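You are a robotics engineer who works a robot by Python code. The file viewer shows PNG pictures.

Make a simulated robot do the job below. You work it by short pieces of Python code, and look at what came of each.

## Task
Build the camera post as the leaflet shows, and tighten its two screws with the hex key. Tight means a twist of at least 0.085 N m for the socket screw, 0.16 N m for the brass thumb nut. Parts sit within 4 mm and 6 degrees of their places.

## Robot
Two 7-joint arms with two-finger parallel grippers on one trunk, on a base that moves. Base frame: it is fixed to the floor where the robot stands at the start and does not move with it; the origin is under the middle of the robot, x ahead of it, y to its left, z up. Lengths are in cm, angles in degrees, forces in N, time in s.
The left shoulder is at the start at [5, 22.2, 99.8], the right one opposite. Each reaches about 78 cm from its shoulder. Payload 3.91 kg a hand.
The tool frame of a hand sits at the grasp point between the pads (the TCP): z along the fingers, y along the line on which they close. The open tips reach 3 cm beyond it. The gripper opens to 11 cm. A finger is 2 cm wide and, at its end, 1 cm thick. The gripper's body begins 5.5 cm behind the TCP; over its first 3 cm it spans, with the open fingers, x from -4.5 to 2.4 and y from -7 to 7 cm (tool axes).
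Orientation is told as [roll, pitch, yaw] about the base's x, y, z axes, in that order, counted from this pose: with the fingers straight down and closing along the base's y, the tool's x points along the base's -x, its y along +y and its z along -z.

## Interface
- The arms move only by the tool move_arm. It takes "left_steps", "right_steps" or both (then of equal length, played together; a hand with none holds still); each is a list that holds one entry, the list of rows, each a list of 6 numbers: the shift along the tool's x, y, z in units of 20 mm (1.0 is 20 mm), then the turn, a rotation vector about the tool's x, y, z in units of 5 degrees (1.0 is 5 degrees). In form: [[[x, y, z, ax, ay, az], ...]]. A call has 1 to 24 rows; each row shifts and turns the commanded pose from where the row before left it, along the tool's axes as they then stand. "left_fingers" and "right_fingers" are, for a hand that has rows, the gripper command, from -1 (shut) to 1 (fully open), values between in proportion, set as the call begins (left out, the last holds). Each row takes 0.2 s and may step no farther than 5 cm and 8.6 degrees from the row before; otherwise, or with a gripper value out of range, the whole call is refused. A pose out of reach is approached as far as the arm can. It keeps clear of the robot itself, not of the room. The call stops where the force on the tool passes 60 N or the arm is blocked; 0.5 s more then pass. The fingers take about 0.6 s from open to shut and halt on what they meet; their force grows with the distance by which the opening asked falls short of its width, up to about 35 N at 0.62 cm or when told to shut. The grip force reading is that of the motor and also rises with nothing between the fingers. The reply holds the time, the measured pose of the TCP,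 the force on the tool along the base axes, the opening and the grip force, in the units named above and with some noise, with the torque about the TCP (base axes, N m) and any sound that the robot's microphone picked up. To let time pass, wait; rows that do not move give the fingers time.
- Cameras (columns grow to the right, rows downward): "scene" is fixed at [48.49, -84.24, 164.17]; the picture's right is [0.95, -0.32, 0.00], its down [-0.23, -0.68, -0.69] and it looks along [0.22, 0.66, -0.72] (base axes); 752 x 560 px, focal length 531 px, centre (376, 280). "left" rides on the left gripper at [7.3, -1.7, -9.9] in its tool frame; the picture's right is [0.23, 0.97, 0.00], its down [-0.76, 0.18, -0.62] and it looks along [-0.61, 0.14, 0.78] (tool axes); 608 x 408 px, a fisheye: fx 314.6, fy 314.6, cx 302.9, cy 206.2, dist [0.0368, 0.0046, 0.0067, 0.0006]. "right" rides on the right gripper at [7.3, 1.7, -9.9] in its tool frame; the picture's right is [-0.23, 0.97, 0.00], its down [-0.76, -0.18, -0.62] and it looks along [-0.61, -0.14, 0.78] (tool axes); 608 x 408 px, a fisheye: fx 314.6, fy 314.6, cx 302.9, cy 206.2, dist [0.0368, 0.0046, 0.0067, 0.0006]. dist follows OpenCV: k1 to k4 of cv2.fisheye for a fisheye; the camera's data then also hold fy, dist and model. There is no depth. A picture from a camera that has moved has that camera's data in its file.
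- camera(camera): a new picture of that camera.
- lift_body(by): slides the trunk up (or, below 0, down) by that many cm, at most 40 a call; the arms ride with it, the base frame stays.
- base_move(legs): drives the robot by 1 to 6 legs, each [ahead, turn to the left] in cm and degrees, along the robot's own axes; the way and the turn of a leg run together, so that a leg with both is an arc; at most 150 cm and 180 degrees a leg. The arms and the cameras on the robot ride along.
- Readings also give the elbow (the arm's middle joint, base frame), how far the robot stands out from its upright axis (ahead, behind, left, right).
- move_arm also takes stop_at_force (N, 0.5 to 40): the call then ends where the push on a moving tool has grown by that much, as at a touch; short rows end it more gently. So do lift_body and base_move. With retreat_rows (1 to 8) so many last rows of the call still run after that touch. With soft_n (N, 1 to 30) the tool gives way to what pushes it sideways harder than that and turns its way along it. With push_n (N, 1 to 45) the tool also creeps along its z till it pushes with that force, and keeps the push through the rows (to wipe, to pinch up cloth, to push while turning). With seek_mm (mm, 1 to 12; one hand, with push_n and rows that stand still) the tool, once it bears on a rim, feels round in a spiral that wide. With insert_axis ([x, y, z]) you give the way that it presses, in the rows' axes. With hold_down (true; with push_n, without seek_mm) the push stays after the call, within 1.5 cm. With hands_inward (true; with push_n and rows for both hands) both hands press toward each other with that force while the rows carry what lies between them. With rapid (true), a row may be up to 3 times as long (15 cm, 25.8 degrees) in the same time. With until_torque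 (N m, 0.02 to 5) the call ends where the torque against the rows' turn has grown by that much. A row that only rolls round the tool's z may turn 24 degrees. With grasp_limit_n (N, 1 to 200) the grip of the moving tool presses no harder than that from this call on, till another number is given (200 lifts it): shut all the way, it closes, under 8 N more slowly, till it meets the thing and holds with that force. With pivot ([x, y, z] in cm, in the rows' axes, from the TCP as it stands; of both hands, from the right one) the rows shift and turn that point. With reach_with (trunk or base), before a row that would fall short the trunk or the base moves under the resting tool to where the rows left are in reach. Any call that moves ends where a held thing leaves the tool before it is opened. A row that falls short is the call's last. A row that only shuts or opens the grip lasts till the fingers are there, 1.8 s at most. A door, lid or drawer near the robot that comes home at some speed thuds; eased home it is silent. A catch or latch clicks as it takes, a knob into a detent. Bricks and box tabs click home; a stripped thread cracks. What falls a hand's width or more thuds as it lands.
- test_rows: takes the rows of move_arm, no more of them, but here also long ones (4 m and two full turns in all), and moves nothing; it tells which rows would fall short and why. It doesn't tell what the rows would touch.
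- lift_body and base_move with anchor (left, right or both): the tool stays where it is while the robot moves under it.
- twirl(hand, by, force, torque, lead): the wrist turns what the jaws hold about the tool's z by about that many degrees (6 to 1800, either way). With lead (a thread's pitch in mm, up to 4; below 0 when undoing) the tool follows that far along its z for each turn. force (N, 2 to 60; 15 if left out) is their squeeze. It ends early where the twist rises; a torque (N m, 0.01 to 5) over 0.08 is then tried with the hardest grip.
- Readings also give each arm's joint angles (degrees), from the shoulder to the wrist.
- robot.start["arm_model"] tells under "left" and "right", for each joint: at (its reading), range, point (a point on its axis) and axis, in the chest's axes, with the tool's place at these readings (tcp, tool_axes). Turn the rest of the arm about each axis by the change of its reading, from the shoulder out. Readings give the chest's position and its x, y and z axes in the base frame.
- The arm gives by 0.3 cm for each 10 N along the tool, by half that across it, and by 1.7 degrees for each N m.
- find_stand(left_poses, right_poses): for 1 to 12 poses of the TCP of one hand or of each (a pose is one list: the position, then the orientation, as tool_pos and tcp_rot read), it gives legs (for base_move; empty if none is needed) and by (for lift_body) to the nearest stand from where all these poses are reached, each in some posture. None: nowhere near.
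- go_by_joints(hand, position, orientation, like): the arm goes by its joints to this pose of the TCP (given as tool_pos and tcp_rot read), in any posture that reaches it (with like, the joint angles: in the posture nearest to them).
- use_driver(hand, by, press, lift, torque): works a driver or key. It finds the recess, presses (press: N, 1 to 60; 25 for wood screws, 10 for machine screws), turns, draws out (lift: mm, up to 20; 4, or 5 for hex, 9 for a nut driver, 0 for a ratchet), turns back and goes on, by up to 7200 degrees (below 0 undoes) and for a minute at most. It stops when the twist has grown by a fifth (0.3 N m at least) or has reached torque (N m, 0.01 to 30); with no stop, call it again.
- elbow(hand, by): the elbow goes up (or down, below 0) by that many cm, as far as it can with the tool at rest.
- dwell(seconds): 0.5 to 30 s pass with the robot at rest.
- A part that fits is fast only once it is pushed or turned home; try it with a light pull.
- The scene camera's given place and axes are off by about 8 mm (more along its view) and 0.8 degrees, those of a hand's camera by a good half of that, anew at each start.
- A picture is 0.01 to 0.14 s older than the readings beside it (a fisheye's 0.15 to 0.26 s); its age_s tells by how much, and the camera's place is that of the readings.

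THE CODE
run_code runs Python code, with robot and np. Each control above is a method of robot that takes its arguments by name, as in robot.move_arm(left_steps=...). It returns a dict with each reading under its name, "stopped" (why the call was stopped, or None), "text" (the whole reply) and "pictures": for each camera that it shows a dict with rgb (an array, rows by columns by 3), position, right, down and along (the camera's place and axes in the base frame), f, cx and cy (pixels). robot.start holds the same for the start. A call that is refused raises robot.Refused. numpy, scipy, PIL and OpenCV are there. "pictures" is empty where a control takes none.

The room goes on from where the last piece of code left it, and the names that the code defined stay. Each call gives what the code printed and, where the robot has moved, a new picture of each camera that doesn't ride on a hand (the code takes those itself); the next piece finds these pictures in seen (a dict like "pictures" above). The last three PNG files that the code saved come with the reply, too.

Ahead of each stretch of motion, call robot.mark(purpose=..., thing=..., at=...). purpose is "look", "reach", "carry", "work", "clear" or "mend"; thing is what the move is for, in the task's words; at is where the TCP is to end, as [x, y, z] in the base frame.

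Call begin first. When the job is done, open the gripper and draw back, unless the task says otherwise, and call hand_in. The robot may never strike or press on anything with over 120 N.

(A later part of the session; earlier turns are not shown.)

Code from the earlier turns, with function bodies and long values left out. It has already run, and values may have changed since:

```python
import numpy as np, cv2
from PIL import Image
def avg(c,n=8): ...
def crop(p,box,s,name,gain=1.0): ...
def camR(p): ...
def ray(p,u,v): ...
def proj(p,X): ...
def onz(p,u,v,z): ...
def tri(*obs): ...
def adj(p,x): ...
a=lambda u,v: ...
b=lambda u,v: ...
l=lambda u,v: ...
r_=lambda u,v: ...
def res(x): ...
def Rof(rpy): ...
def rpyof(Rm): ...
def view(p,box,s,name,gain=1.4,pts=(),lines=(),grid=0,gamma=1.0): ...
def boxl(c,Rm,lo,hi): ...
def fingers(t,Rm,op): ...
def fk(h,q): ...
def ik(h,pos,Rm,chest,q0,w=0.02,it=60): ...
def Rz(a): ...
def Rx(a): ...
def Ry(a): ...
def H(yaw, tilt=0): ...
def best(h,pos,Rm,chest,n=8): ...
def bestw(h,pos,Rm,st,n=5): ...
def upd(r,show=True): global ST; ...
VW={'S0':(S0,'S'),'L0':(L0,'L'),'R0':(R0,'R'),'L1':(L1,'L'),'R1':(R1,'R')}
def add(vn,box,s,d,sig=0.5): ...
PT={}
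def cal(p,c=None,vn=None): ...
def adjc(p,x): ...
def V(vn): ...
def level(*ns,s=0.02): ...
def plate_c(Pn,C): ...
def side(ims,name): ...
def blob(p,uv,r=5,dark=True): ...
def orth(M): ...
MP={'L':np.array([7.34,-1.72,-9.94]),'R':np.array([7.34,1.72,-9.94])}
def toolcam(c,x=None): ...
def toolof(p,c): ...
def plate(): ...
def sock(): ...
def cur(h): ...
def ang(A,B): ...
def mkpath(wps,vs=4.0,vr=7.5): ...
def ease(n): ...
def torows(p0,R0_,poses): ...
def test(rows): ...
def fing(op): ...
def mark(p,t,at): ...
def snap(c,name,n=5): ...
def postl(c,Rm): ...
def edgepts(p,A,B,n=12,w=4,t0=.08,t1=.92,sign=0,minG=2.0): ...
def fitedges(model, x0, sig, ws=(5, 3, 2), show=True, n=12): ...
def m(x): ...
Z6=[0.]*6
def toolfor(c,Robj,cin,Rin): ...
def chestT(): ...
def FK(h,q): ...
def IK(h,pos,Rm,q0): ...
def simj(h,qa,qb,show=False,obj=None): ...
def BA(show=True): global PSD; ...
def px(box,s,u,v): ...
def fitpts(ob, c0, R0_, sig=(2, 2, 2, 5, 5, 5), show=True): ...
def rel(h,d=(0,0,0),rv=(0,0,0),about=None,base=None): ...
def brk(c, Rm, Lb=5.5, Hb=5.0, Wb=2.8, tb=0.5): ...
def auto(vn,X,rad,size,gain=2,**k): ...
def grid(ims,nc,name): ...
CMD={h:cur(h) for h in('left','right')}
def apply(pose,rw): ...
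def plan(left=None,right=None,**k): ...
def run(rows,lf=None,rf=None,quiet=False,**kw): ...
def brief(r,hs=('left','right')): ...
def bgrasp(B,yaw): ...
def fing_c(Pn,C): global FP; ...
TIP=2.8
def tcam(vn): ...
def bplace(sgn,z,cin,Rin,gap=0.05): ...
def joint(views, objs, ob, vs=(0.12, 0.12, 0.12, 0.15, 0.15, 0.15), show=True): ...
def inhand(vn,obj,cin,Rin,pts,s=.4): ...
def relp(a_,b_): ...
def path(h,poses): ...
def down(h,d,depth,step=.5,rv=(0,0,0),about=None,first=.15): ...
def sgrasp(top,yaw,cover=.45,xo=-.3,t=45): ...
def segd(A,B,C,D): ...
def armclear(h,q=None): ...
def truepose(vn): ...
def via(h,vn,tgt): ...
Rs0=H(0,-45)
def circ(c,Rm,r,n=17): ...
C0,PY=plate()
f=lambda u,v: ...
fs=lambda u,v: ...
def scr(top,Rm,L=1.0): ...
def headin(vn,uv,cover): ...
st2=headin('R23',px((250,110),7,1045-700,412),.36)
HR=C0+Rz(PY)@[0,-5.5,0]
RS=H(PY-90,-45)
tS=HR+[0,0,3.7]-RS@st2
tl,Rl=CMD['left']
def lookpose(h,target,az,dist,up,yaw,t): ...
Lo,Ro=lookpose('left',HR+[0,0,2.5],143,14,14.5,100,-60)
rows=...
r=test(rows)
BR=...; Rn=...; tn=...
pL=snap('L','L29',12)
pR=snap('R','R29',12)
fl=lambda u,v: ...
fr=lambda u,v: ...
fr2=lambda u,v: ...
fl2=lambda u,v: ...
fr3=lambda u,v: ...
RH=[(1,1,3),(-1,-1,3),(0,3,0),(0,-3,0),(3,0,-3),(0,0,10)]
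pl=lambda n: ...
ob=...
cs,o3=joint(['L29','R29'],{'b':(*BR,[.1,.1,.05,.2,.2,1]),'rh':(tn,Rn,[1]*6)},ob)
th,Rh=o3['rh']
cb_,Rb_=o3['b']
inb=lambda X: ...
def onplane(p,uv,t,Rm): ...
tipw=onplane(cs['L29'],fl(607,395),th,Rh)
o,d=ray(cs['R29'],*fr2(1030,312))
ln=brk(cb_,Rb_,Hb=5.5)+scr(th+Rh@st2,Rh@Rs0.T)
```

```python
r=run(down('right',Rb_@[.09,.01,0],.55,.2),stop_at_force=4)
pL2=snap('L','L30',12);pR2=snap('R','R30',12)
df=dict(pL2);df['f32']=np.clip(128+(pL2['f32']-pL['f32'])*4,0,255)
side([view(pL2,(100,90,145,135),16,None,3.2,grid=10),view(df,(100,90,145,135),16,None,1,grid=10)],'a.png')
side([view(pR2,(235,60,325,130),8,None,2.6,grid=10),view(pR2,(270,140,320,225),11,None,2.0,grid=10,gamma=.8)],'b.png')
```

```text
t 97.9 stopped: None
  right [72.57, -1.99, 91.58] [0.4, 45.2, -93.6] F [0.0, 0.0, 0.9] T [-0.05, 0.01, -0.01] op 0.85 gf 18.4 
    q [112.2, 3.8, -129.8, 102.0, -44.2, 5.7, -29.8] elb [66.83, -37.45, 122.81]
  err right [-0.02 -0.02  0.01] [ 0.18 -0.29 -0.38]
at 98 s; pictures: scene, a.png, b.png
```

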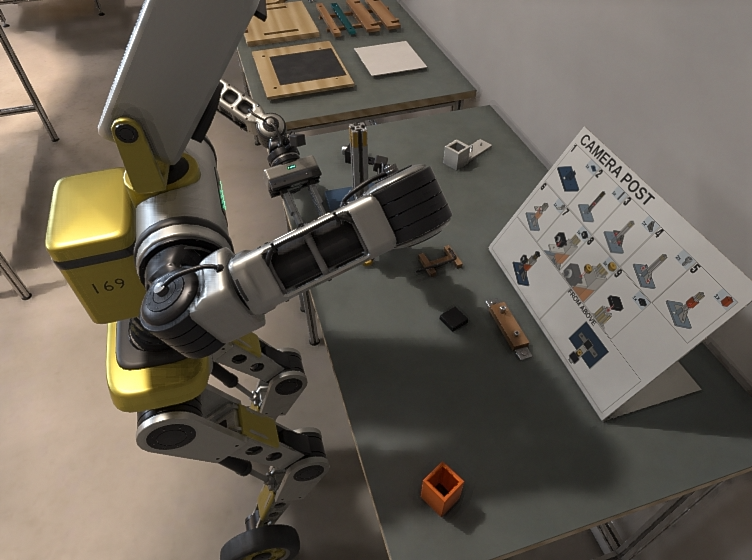

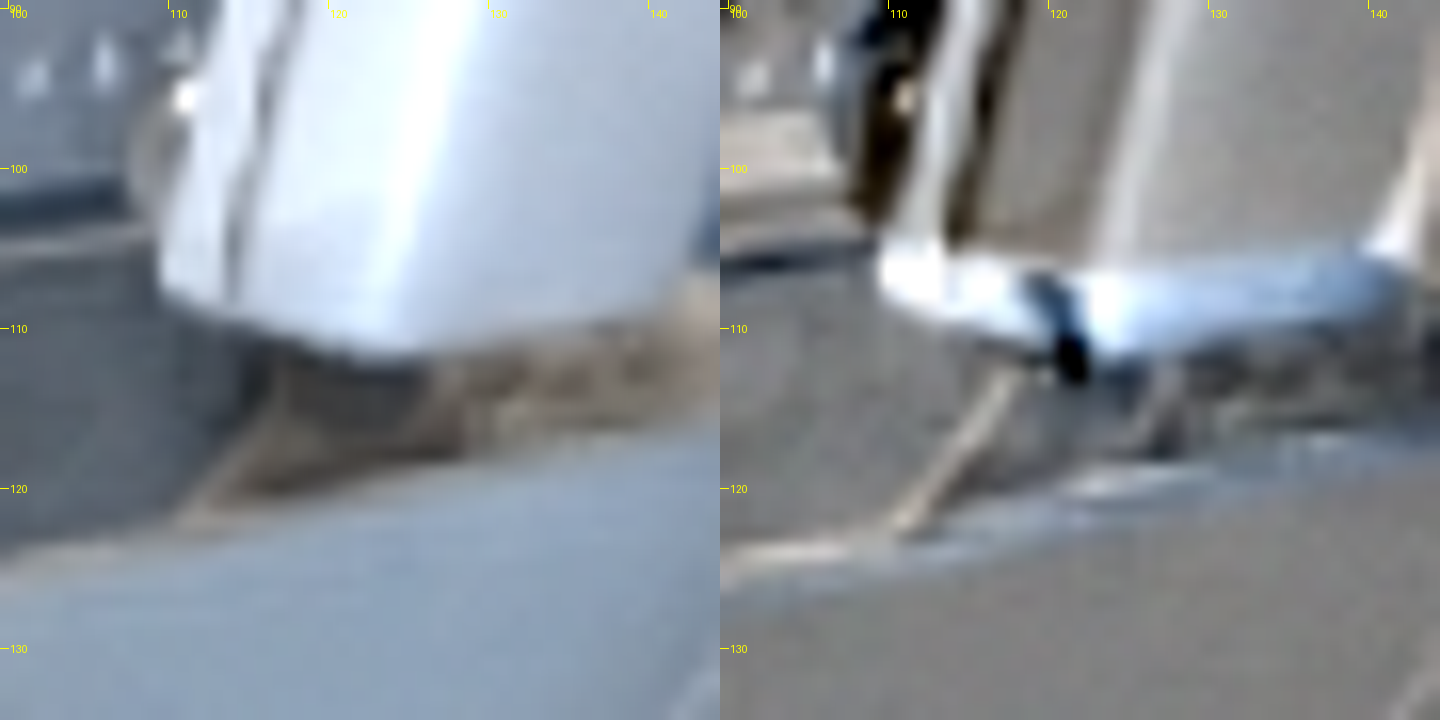

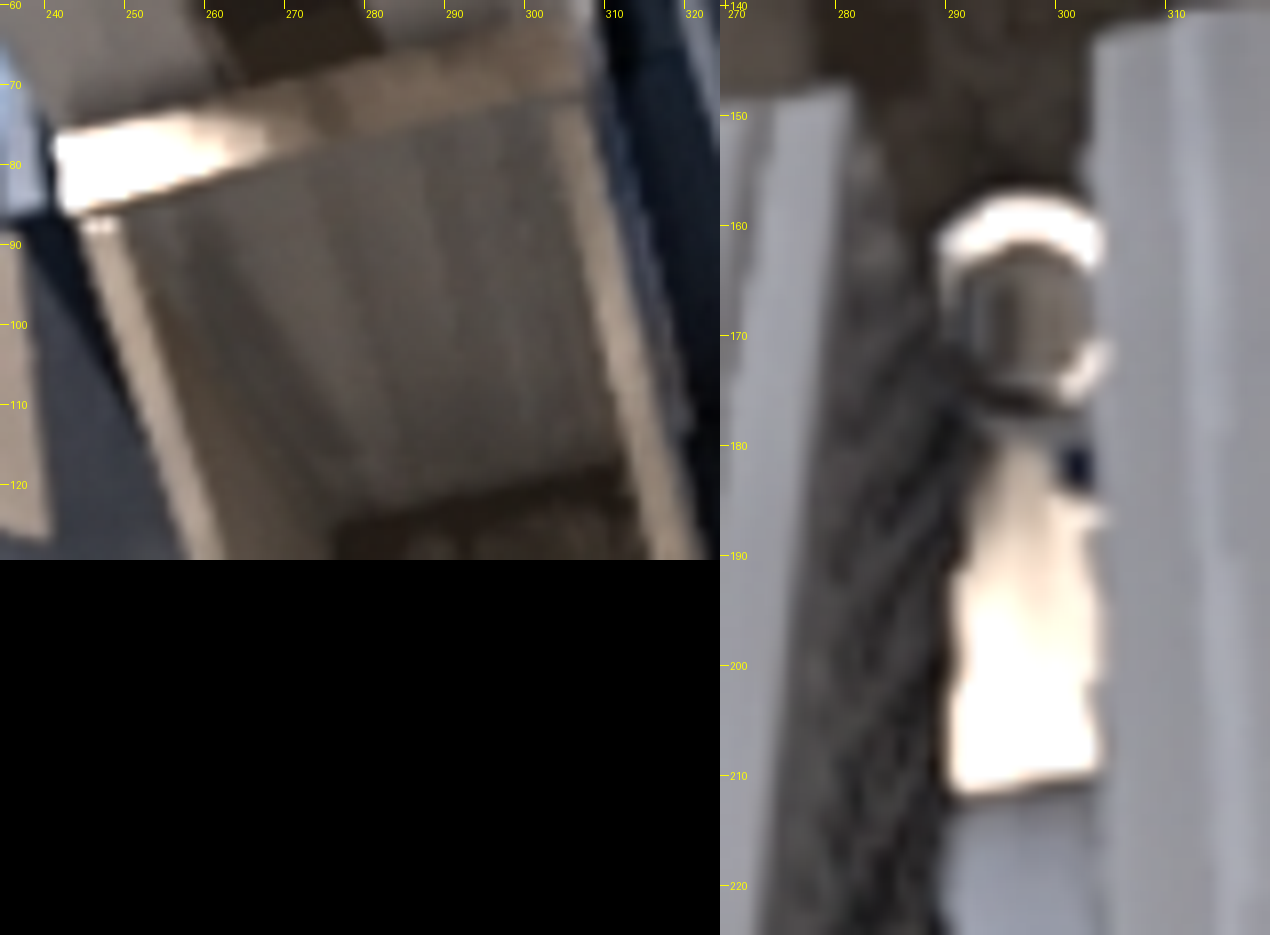

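```python
def track(pa,pb,uv,r=6,s=8):
    # sub-pixel shift of a patch from picture a to picture b
    A=pa['f32'].mean(2).astype(np.float32);B=pb['f32'].mean(2).astype(np.float32)
    T=cv2.getRectSubPix(A,(2*r+1,2*r+1),(float(uv[0]),float(uv[1])));W=cv2.getRectSubPix(B,(2*(r+s)+1,2*(r+s)+1),(float(uv[0]),float(uv[1])))
    k=8;T=cv2.resize(T,None,fx=k,fy=k,interpolation=cv2.INTER_CUBIC);W=cv2.resize(W,None,fx=k,fy=k,interpolation=cv2.INTER_CUBIC)
    m_=cv2.matchTemplate(W,T,cv2.TM_CCOEFF_NORMED);_,mx,_,loc=cv2.minMaxLoc(m_)
    return np.array(uv)+np.array(loc)/k-s,mx
f16=lambda u,v:px((100,90),16,u,v)
ob2=[]
for o in ob:
    if o[0]=='L29' and o[1]!='rh':
        uv,mx=track(pL,pL2,o[3],5,3);ob2.append(('L30',o[1],o[2],uv,o[4]))
uv,mx=track(pL,pL2,fl(328,245),5,8);print(uv-fl(328,245),mx)
ob2+=[('L30','rh',(1,.48,TIP),uv,.6),('L30','rh',(1,-.48,TIP),f16(160,293),.6),
('R30','b',(0,-1.4,5.5),fr(56,133),.5),('R30','b',(0,1.4,5.5),fr(585,18),.6),('R30','b',(5.5,-1.2,.5),fr2(957,795),.8),('R30','b',(.5,-1.15,.5),fr(330,522),.8)]+inhand('R30','rh',np.zeros(3),np.eye(3),RH,.1)
tn,Rn=toolof(VW['R30'][0],'R')
cs,o4=joint(['L30','R30'],{'b':(cb_,Rb_,[.03,.03,.03,.1,.1,.2]),'rh':(tn,Rn,[1]*6)},ob2)
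th,Rh=o4['rh'];cb_,Rb_=o4['b']
tipw=onplane(cs['L30'],f16(365,372),th,Rh);print('tip',inb(tipw),Rh.T@(tipw-th))
print('head nominal',inb(th+Rh@st2),'tipface',inb(th+Rh@[0,0,TIP]))
ln=circ(cb_+Rb_@[3.95,0,.5],Rb_,.34)+scr(th+Rh@st2,Rh@Rs0.T)
side([view(cs['L30'],(100,90,145,135),16,None,3.2,lines=ln+circ(tipw,Rb_,.29)),view(cs['R30'],(280,150,320,195),16,None,2,lines=ln,gamma=.8)],'a.png')
```

```text
[1.75 3.88] 0.8848316073417664
L30 [ 0.07  0.01 -0.03  0.    0.03 -0.04]
R30 [-0.05 -0.04  0.15 -0.    0.01  0.04]
b [-0.   -0.02  0.01 -0.01  0.01  0.05]
rh [-0.06  0.07 -0.13 -0.01 -0.   -0.04]
res [('L30', 'b', [0.3, 2.1]), ('L30', 'rh', [0.6, 2.0]), ('L30', 'rh', [-1.2, -1.2]), ('R30', 'b', [3.1, 0.7]), ('R30', 'b', [-2.1, -1.1]), ('R30', 'b', [-2.6, -0.8])] rms 1.04
sd rel [0.03 0.02 0.04]
tip [3.92 0.01 1.67] [-1.11 -0.    3.52]
head nominal [ 3.93 -0.    3.04] tipface [3.66 0.   2.96]
at 98 s; pictures: a.png
```

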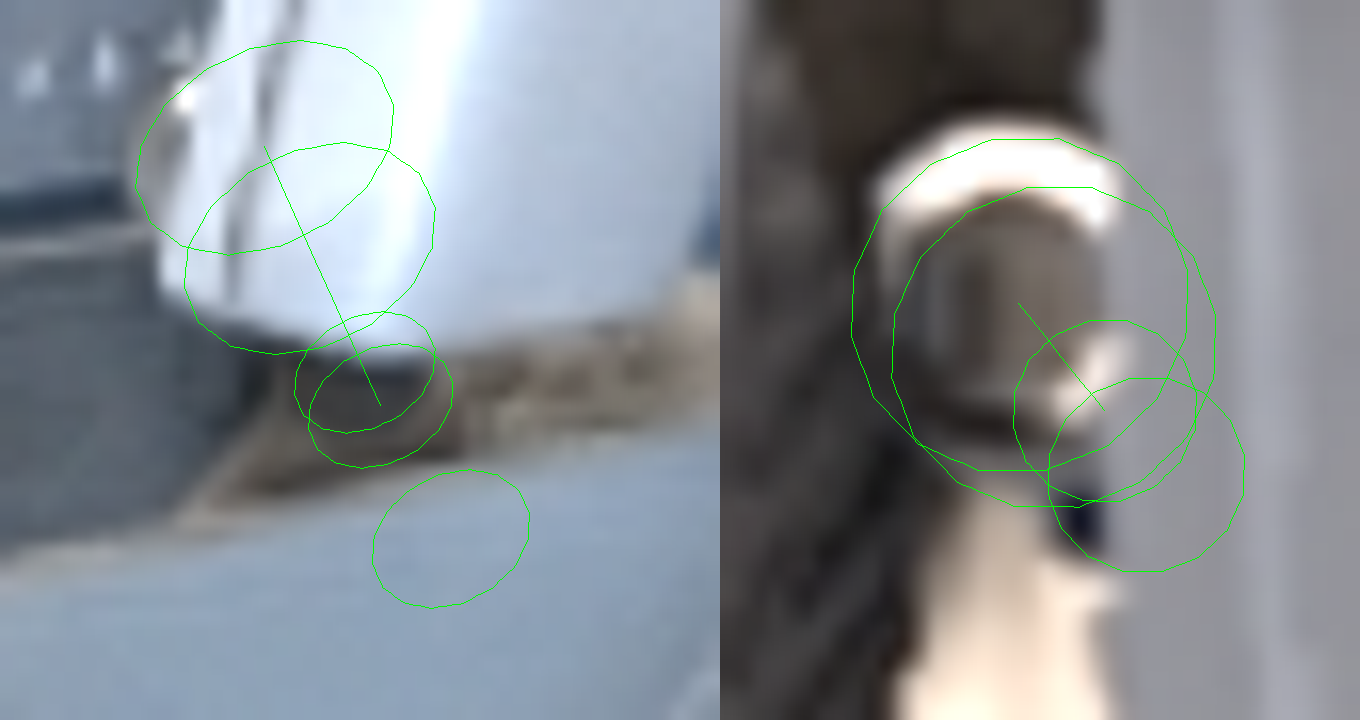

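```python
c0=CMD['right']
r=run(down('right',Rb_@[.03,-.01,0],1.0,.07,first=.15),stop_at_force=2.5)
pL3=snap('L','L31',10);pR3=snap('R','R31',10)
side([view(pL3,(85,85,165,140),9,None,3.2,grid=10),view(pR3,(270,140,320,225),9,None,2.0,grid=10,gamma=.8)],'a.png')
view(pR3,(230,50,330,130),9,'b.png',2.6,grid=10)
print(c0[0])
```

```text
t 100.7 stopped: stopped in row 12 (right hand): the force on the tool changed by as much as was asked; the commanded pose now lies on the row's line, as far along as the tool got
  right [72.71, -1.93, 90.99] [0.3, 45.2, -93.6] F [0.9, 0.1, -0.1] T [0.01, 0.04, 0.02] op 0.85 gf 19.6 
    q [111.2, 3.6, -130.3, 101.6, -44.5, 5.1, -30.1] elb [67.04, -37.5, 122.41]
  err right [0. 0. 0.] [0. 0. 0.]
[72.59 -1.97 91.57]
at 101 s; pictures: scene, a.png, b.png
```

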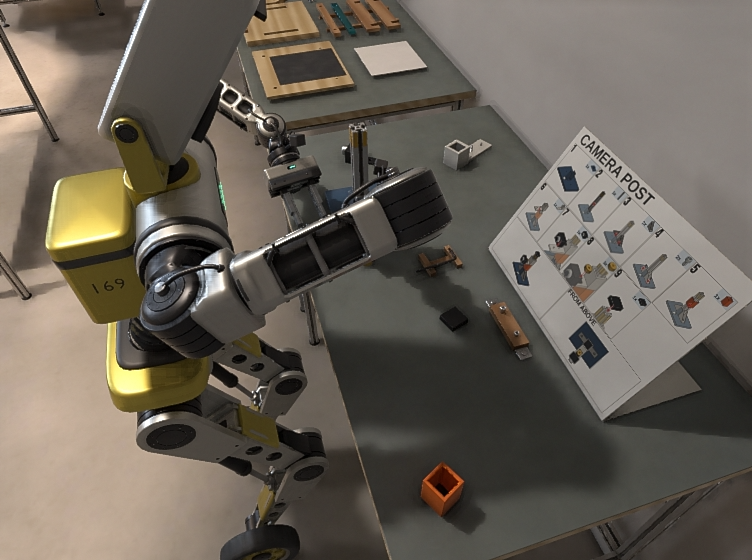

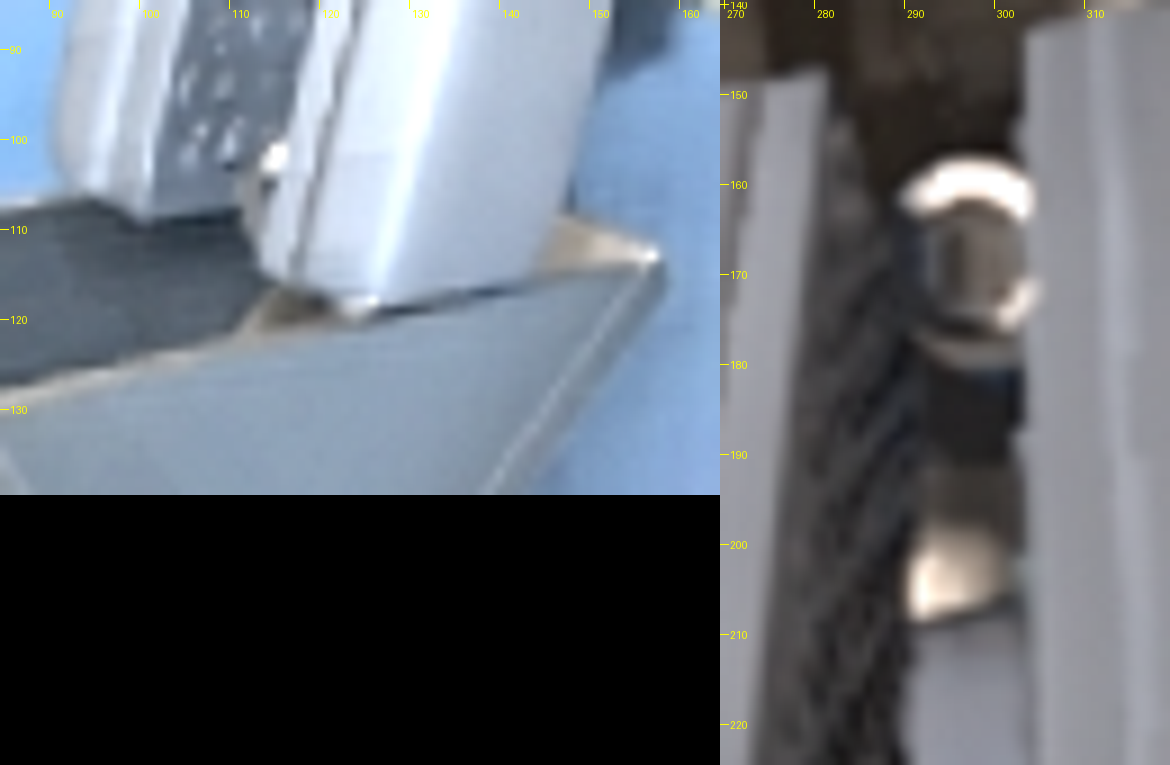

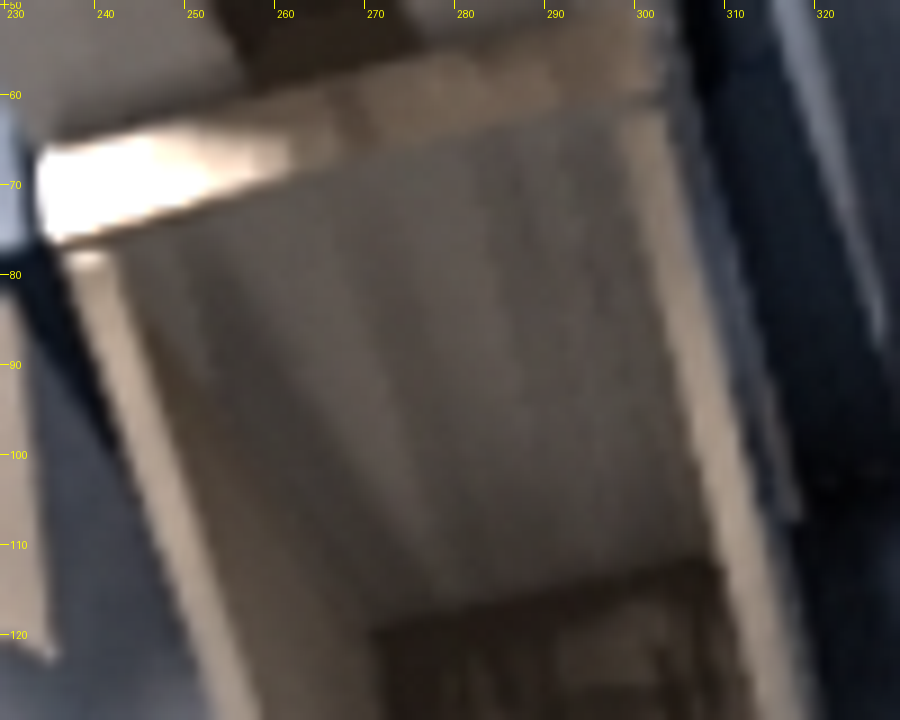

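```python
f9=lambda u,v:px((85,85),9,u,v);g9=lambda u,v:px((230,50),9,u,v);h9=lambda u,v:px((270,140),9,u-720,v)
ob3=[]
for o in ob2:
    if o[0]=='L30' and o[1]!='rh':
        uv,mx=track(pL2,pL3,o[3],5,3);ob3.append(('L31',o[1],o[2],uv,o[4]))
uv,mx=track(pL2,pL3,np.array([111.,96.]),5,10);sh=uv-[111,96];print(sh,mx)
for o in ob2:
    if o[0]=='L30' and o[1]=='rh': ob3.append(('L31','rh',o[2],o[3]+sh,.6))
ob3+=[('R31','b',(0,-1.4,5.5),g9(37,147),.5),('R31','b',(0,1.4,5.5),g9(650,8),.6),('R31','b',(5.5,-1.2,.5),h9(915,620),.8),('R31','b',(.5,-1.15,.5),g9(368,630),.8)]+inhand('R31','rh',np.zeros(3),np.eye(3),RH,.1)
tn,Rn=toolof(VW['R31'][0],'R')
cs,o5=joint(['L31','R31'],{'b':(cb_,Rb_,[.03,.03,.03,.1,.1,.2]),'rh':(tn,Rn,[1]*6)},ob3)
stip=np.array([-1.11,0,3.52])
th,Rh=o5['rh'];cb_,Rb_=o5['b']
print('tip',inb(th+Rh@stip),'head',inb(th+Rh@st2),'tipface',inb(th+Rh@[0,0,TIP]))
ln=circ(cb_+Rb_@[3.95,0,.5],Rb_,.34)+scr(th+Rh@st2,Rh@Rs0.T)+brk(cb_,Rb_,Hb=5.5)[:-1]
side([view(cs['L31'],(85,85,165,140),9,None,3.2,lines=ln),view(cs['R31'],(270,140,320,225),10,None,3,lines=ln,gamma=.8)],'a.png')
```

```text
[ 6.25 -2.38] 0.889585554599762
L31 [ 0.06  0.02 -0.02  0.01  0.01 -0.09]
R31 [-0.08  0.24 -0.27  0.02 -0.02  0.13]
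b [-0.01 -0.   -0.   -0.04  0.    0.09]
rh [-0.11 -0.25  0.25  0.01  0.03 -0.12]
res [('L31', 'b', [0.7, 1.6]), ('L31', 'rh', [-1.8, 3.7]), ('L31', 'rh', [-3.9, 0.3]), ('R31', 'b', [6.6, 0.5]), ('R31', 'b', [-1.5, -0.9]), ('R31', 'b', [-7.9, -5.2]), ('R31', 'b', [2.5, -2.6])] rms 2.29
sd rel [0.03 0.03 0.04]
tip [4.29 0.11 1.29] head [4.3  0.1  2.66] tipface [4.02 0.1  2.58]
at 101 s; pictures: a.png
```

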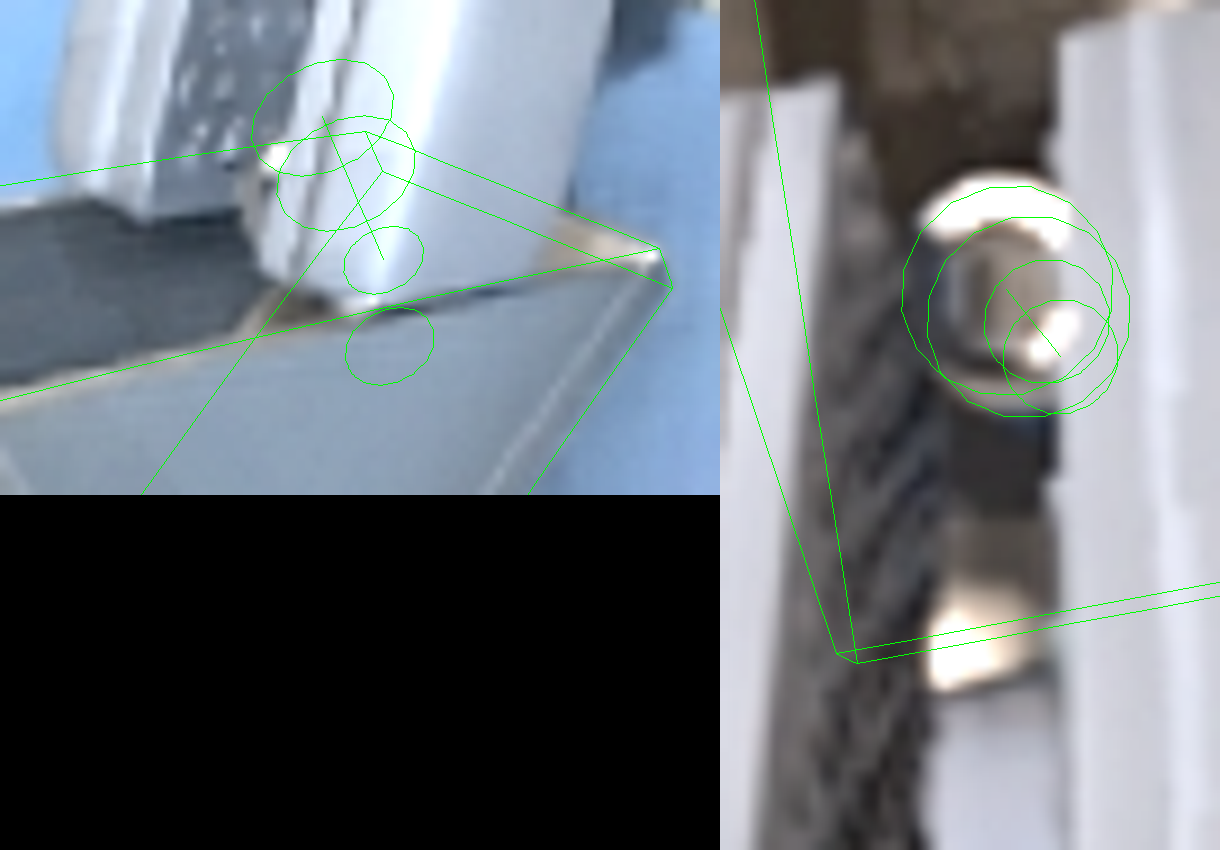

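```python
ob3=[o for o in ob3 if not(o[0]=='L31' and o[1]=='rh')]+[('L31','rh',(1,.48,TIP),f9(141,215),.6),('L31','rh',(1,-.48,TIP),f9(264,275),.6)]
cs,o5=joint(['L31','R31'],{'b':(*o4['b'],[.03,.03,.03,.1,.1,.2]),'rh':(tn,Rn,[1]*6)},ob3)
th,Rh=o5['rh'];cb_,Rb_=o5['b']
print('tip',inb(th+Rh@stip),'head',inb(th+Rh@st2),'tipface',inb(th+Rh@[0,0,TIP]))
ln=circ(cb_+Rb_@[3.95,0,.5],Rb_,.34)+scr(th+Rh@st2,Rh@Rs0.T)+brk(cb_,Rb_,Hb=5.5)[:-1]
side([view(cs['L31'],(85,85,165,140),9,None,3.2,lines=ln),view(cs['R31'],(270,140,320,225),10,None,3,lines=ln,gamma=.8)],'a.png')
```

```text
L31 [ 0.06  0.   -0.01 -0.    0.01 -0.02]
R31 [-0.08 -0.    0.18 -0.02 -0.01  0.05]
b [-0.   -0.    0.01 -0.01  0.01  0.07]
rh [-0.11  0.04 -0.17 -0.02  0.02 -0.04]
res [('L31', 'b', [0.4, 1.9]), ('R31', 'b', [2.0, 1.1]), ('R31', 'b', [-1.2, -1.4]), ('R31', 'b', [-8.6, 0.3]), ('R31', 'b', [1.5, -0.6]), ('L31', 'rh', [1.0, 1.3]), ('L31', 'rh', [-1.7, -1.2])] rms 1.64
sd rel [0.02 0.02 0.03]
tip [4.   0.08 0.86] head [4.01 0.08 2.23] tipface [3.73 0.08 2.15]
at 101 s; pictures: a.png
```

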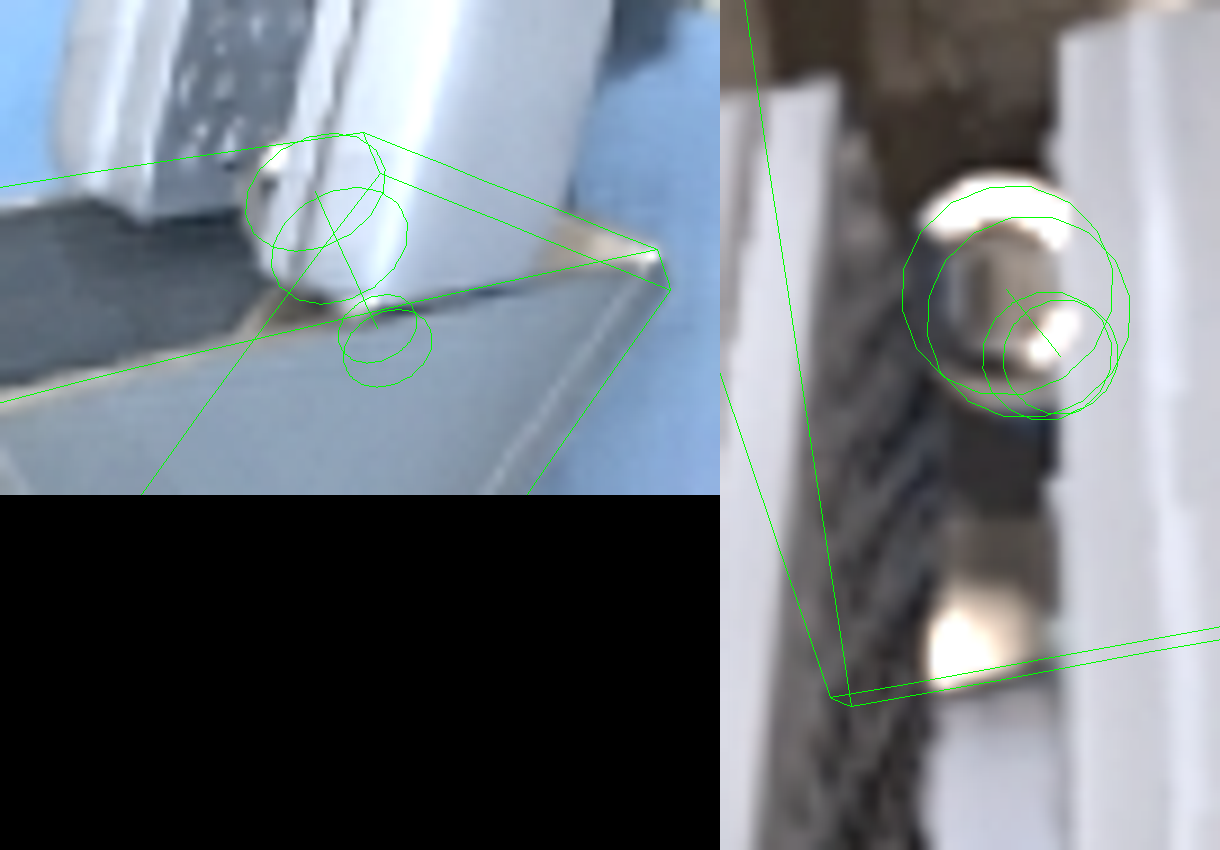

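```python
t0,R0_=CMD['right']
r=run(path('right',[(t0+Rb_@[-.04,-.09,.03],R0_)]*3))
pL4=snap('L','L32',10);pR4=snap('R','R32',10)
for nm,uv in dict(floor=g9(368,630),top=g9(37,147),tri=g9(55,660),toe=h9(930,615)).items(): print(nm,track(pR3,pR4,uv,5,5)[0]-uv)
side([view(pL4,(85,85,165,140),9,None,3.2,grid=10),view(pR4,(270,140,320,225),9,None,3.0,grid=10,gamma=.8)],'a.png')
```

```text
t 101.4 stopped: None
  right [72.72, -1.93, 91.01] [0.3, 45.2, -93.5] F [0.4, 0.4, 0.1] T [0.0, 0.01, 0.0] op 0.85 gf 18.7 
    q [111.2, 3.5, -130.4, 101.7, -44.5, 5.0, -30.1] elb [66.84, -37.23, 122.37]
  err right [ 0.1  -0.05 -0.01] [-0.  -0.   0.1]
floor [-0.12  0.12]
top [ 0.   -0.12]
tri [-0.38 -0.5 ]
toe [0. 0.]
at 101 s; pictures: scene, a.png
```

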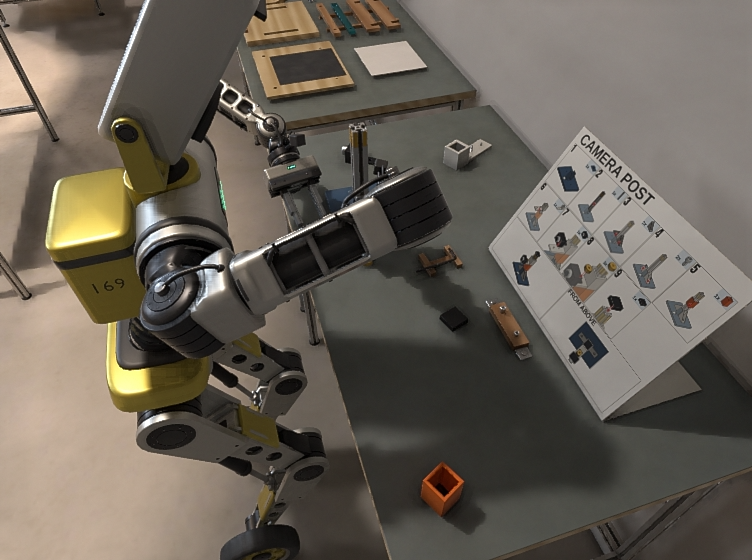

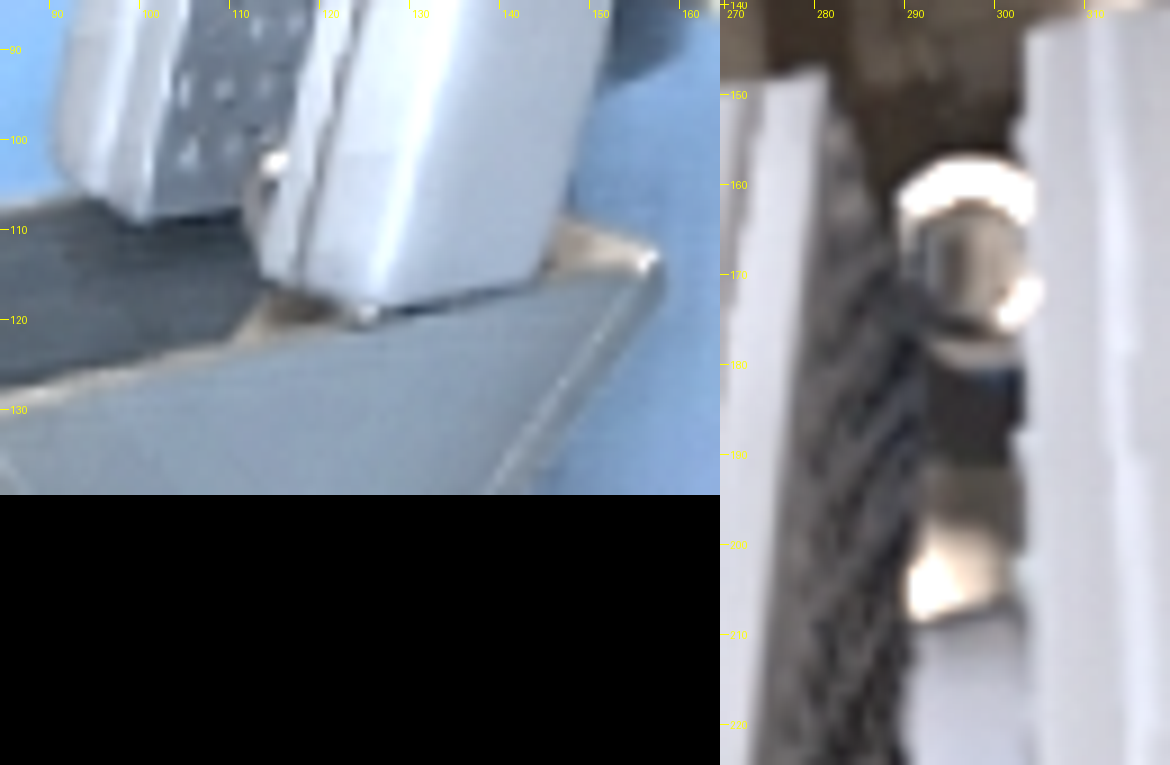

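```python
t0,R0_=CMD['right']
r=run(path('right',[(t0+Rb_@[-.04,-.09,.04],R0_)]*3))
pL4=snap('L','L32',10);pR4=snap('R','R32',10)
for nm,uv in dict(floor=g9(368,630),top=g9(37,147),tri=g9(55,660),toe=h9(930,615)).items(): print(nm,track(pR3,pR4,uv,5,5)[0]-uv)
for nm,uv in dict(toe=f9(655,255),fing=f9(141,215),nut=fl2(1042,276),top=fl(122,703)).items(): print('L',nm,track(pL3,pL4,uv,5,3)[0]-uv)
side([view(pL4,(85,85,165,140),9,None,3.2,grid=10),view(pR4,(270,140,320,225),9,None,3.0,grid=10,gamma=.8)],'a.png')
```

```text
t 102.1 stopped: None
  right [72.63, -1.94, 90.98] [0.3, 45.2, -93.4] F [-0.1, -0.1, 1.0] T [0.01, 0.01, 0.02] op 0.85 gf 19.5 
    q [111.5, 3.4, -130.4, 101.9, -44.4, 4.9, -29.9] elb [66.86, -37.42, 122.64]
  err right [ 0.09 -0.1  -0.08] [ 0.  -0.   0.2]
floor [2.   0.88]
top [3.12 1.25]
tri [2.   0.62]
toe [0.   0.88]
L toe [-0.12  0.25]
L fing [0.12 0.  ]
L nut [0.   0.12]
L top [0.   0.25]
at 102 s; pictures: scene, a.png
```

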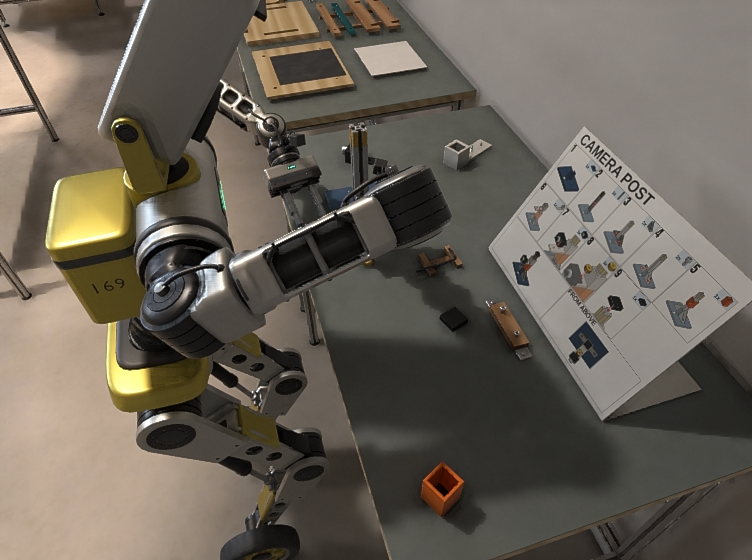

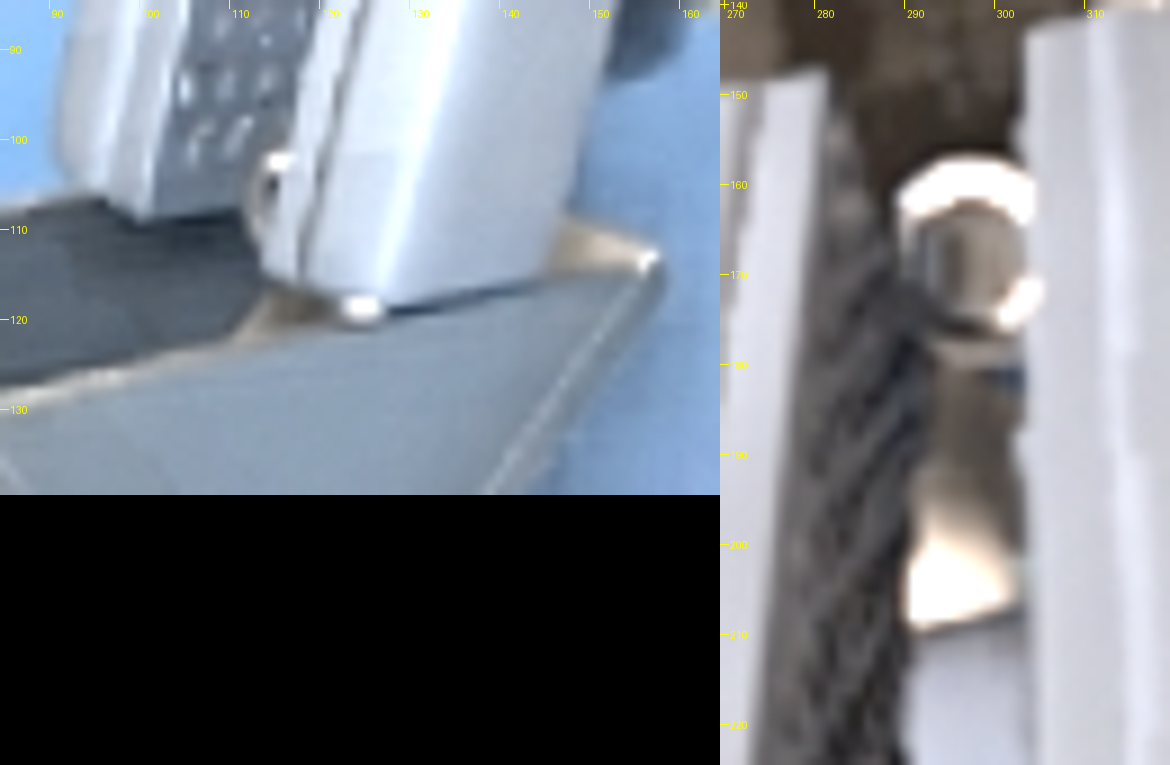

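```python
mark('work','screw',cur('right')[0])
r=run({'right':[Z6]*3},rf=0,grasp_limit_n=4)
pR5=snap('R','R33',4)
sh=track(pR4,pR5,np.array([297.,166.]),8,4);print(sh[0]-[297,166],sh[1])
if np.linalg.norm(sh[0]-[297,166])<1.0:
    r=run({'right':[Z6]*3},rf=1.7)
pL5=snap('L','L34',8);pR6=snap('R','R34',8)
side([view(pL5,(85,85,165,140),8,None,3.2,grid=10),view(pR5,(270,140,320,225),8,None,3.0,grid=10,gamma=.8),view(pR6,(270,140,325,225),8,None,3.0,grid=10,gamma=.8)],'a.png')
```

```text
t 102.8 stopped: None
  right [72.63, -1.94, 90.97] [0.3, 45.2, -93.6] F [-1.1, 0.3, 0.5] T [-0.01, 0.0, 0.03] op 0.85 gf 19.0 
    q [111.5, 3.4, -130.4, 101.9, -44.4, 4.9, -29.9] elb [67.21, -37.41, 122.69]
  err right [ 0.09 -0.1  -0.09] [0. 0. 0.]
[0. 0.] 0.9986323118209839
t 103.8 stopped: None
  right [72.63, -1.94, 90.98] [0.3, 45.2, -93.6] F [-0.1, -0.2, -0.3] T [0.03, 0.02, 0.0] op 1.67 gf 0.1 
    q [111.5, 3.4, -130.4, 101.9, -44.4, 4.9, -29.9] elb [67.21, -37.41, 122.69]
  err right [ 0.09 -0.1  -0.08] [0. 0. 0.]
at 104 s; pictures: scene, a.png
```

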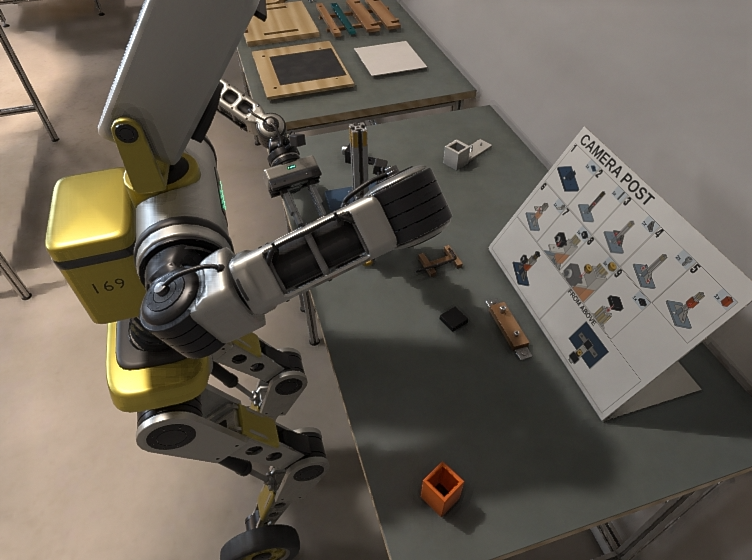

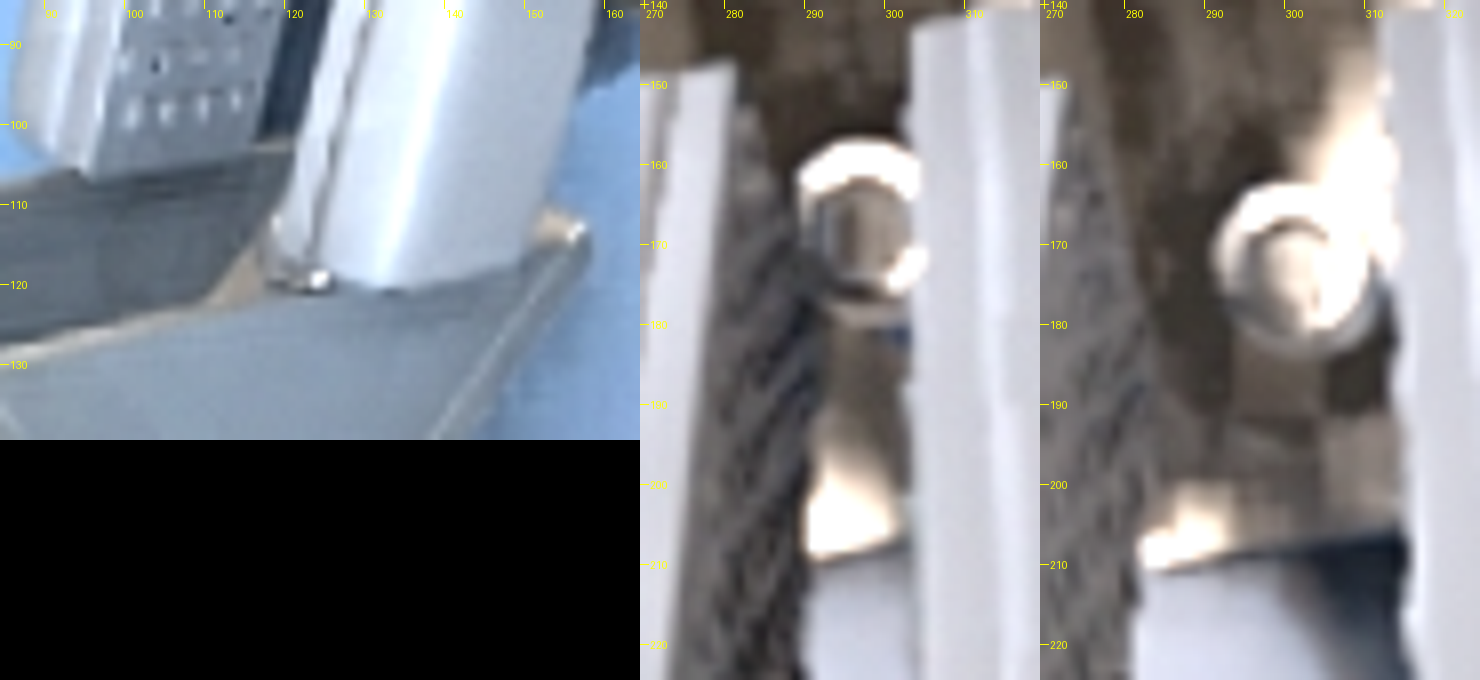

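```python
pR6=snap('R','R34',20)
def rect(p,c,Rm,half,size,gain=1.5,gamma=1.0):
    # picture of the plane (c, first two columns of Rm); up in the picture is +x of Rm, left is +y
    s=np.linspace(half,-half,size);X=np.array(c)+s[:,None,None]*Rm[:,0]+s[None,:,None]*Rm[:,1]
    uv=proj(p,X).astype(np.float32);o=cv2.remap(p['f32'].astype(np.float32),uv[...,0],uv[...,1],cv2.INTER_LANCZOS4)
    return Image.fromarray((255*np.clip(o*gain/255,0,1)**gamma).astype(np.uint8))
hc=onz(pR6,301,171.5,C0[2]+1.45);print(hc,HR)
side([rect(pR6,hc,Rz(PY),.8,480,1.2),rect(pR6,hc,Rz(PY),.8,480,2.2,.8),rect(V('R21'),PT['s2'],Rz(PY-18.5),.8,480,1.0)],'a.png')
side([rect(V('R21'),PT['s1'],np.eye(3),.8,480,1.0),rect(V('R18'),PT['s1'],np.eye(3),.8,480,1.0),rect(V('R18'),PT['s2'],np.eye(3),.8,480,1.0)],'b.png')
kc=(PT['key']+PT['keyB'])/2
side([rect(V('L24'),kc,np.eye(3),6,480,2),rect(V('L1'),kc,np.eye(3),6,480,2),rect(V('L19'),kc,np.eye(3),6,480,2)],'c.png')
```

```text
[72.68 -0.14 87.98] [72.69 -0.18 86.53]
at 104 s; pictures: a.png, b.png, c.png
```

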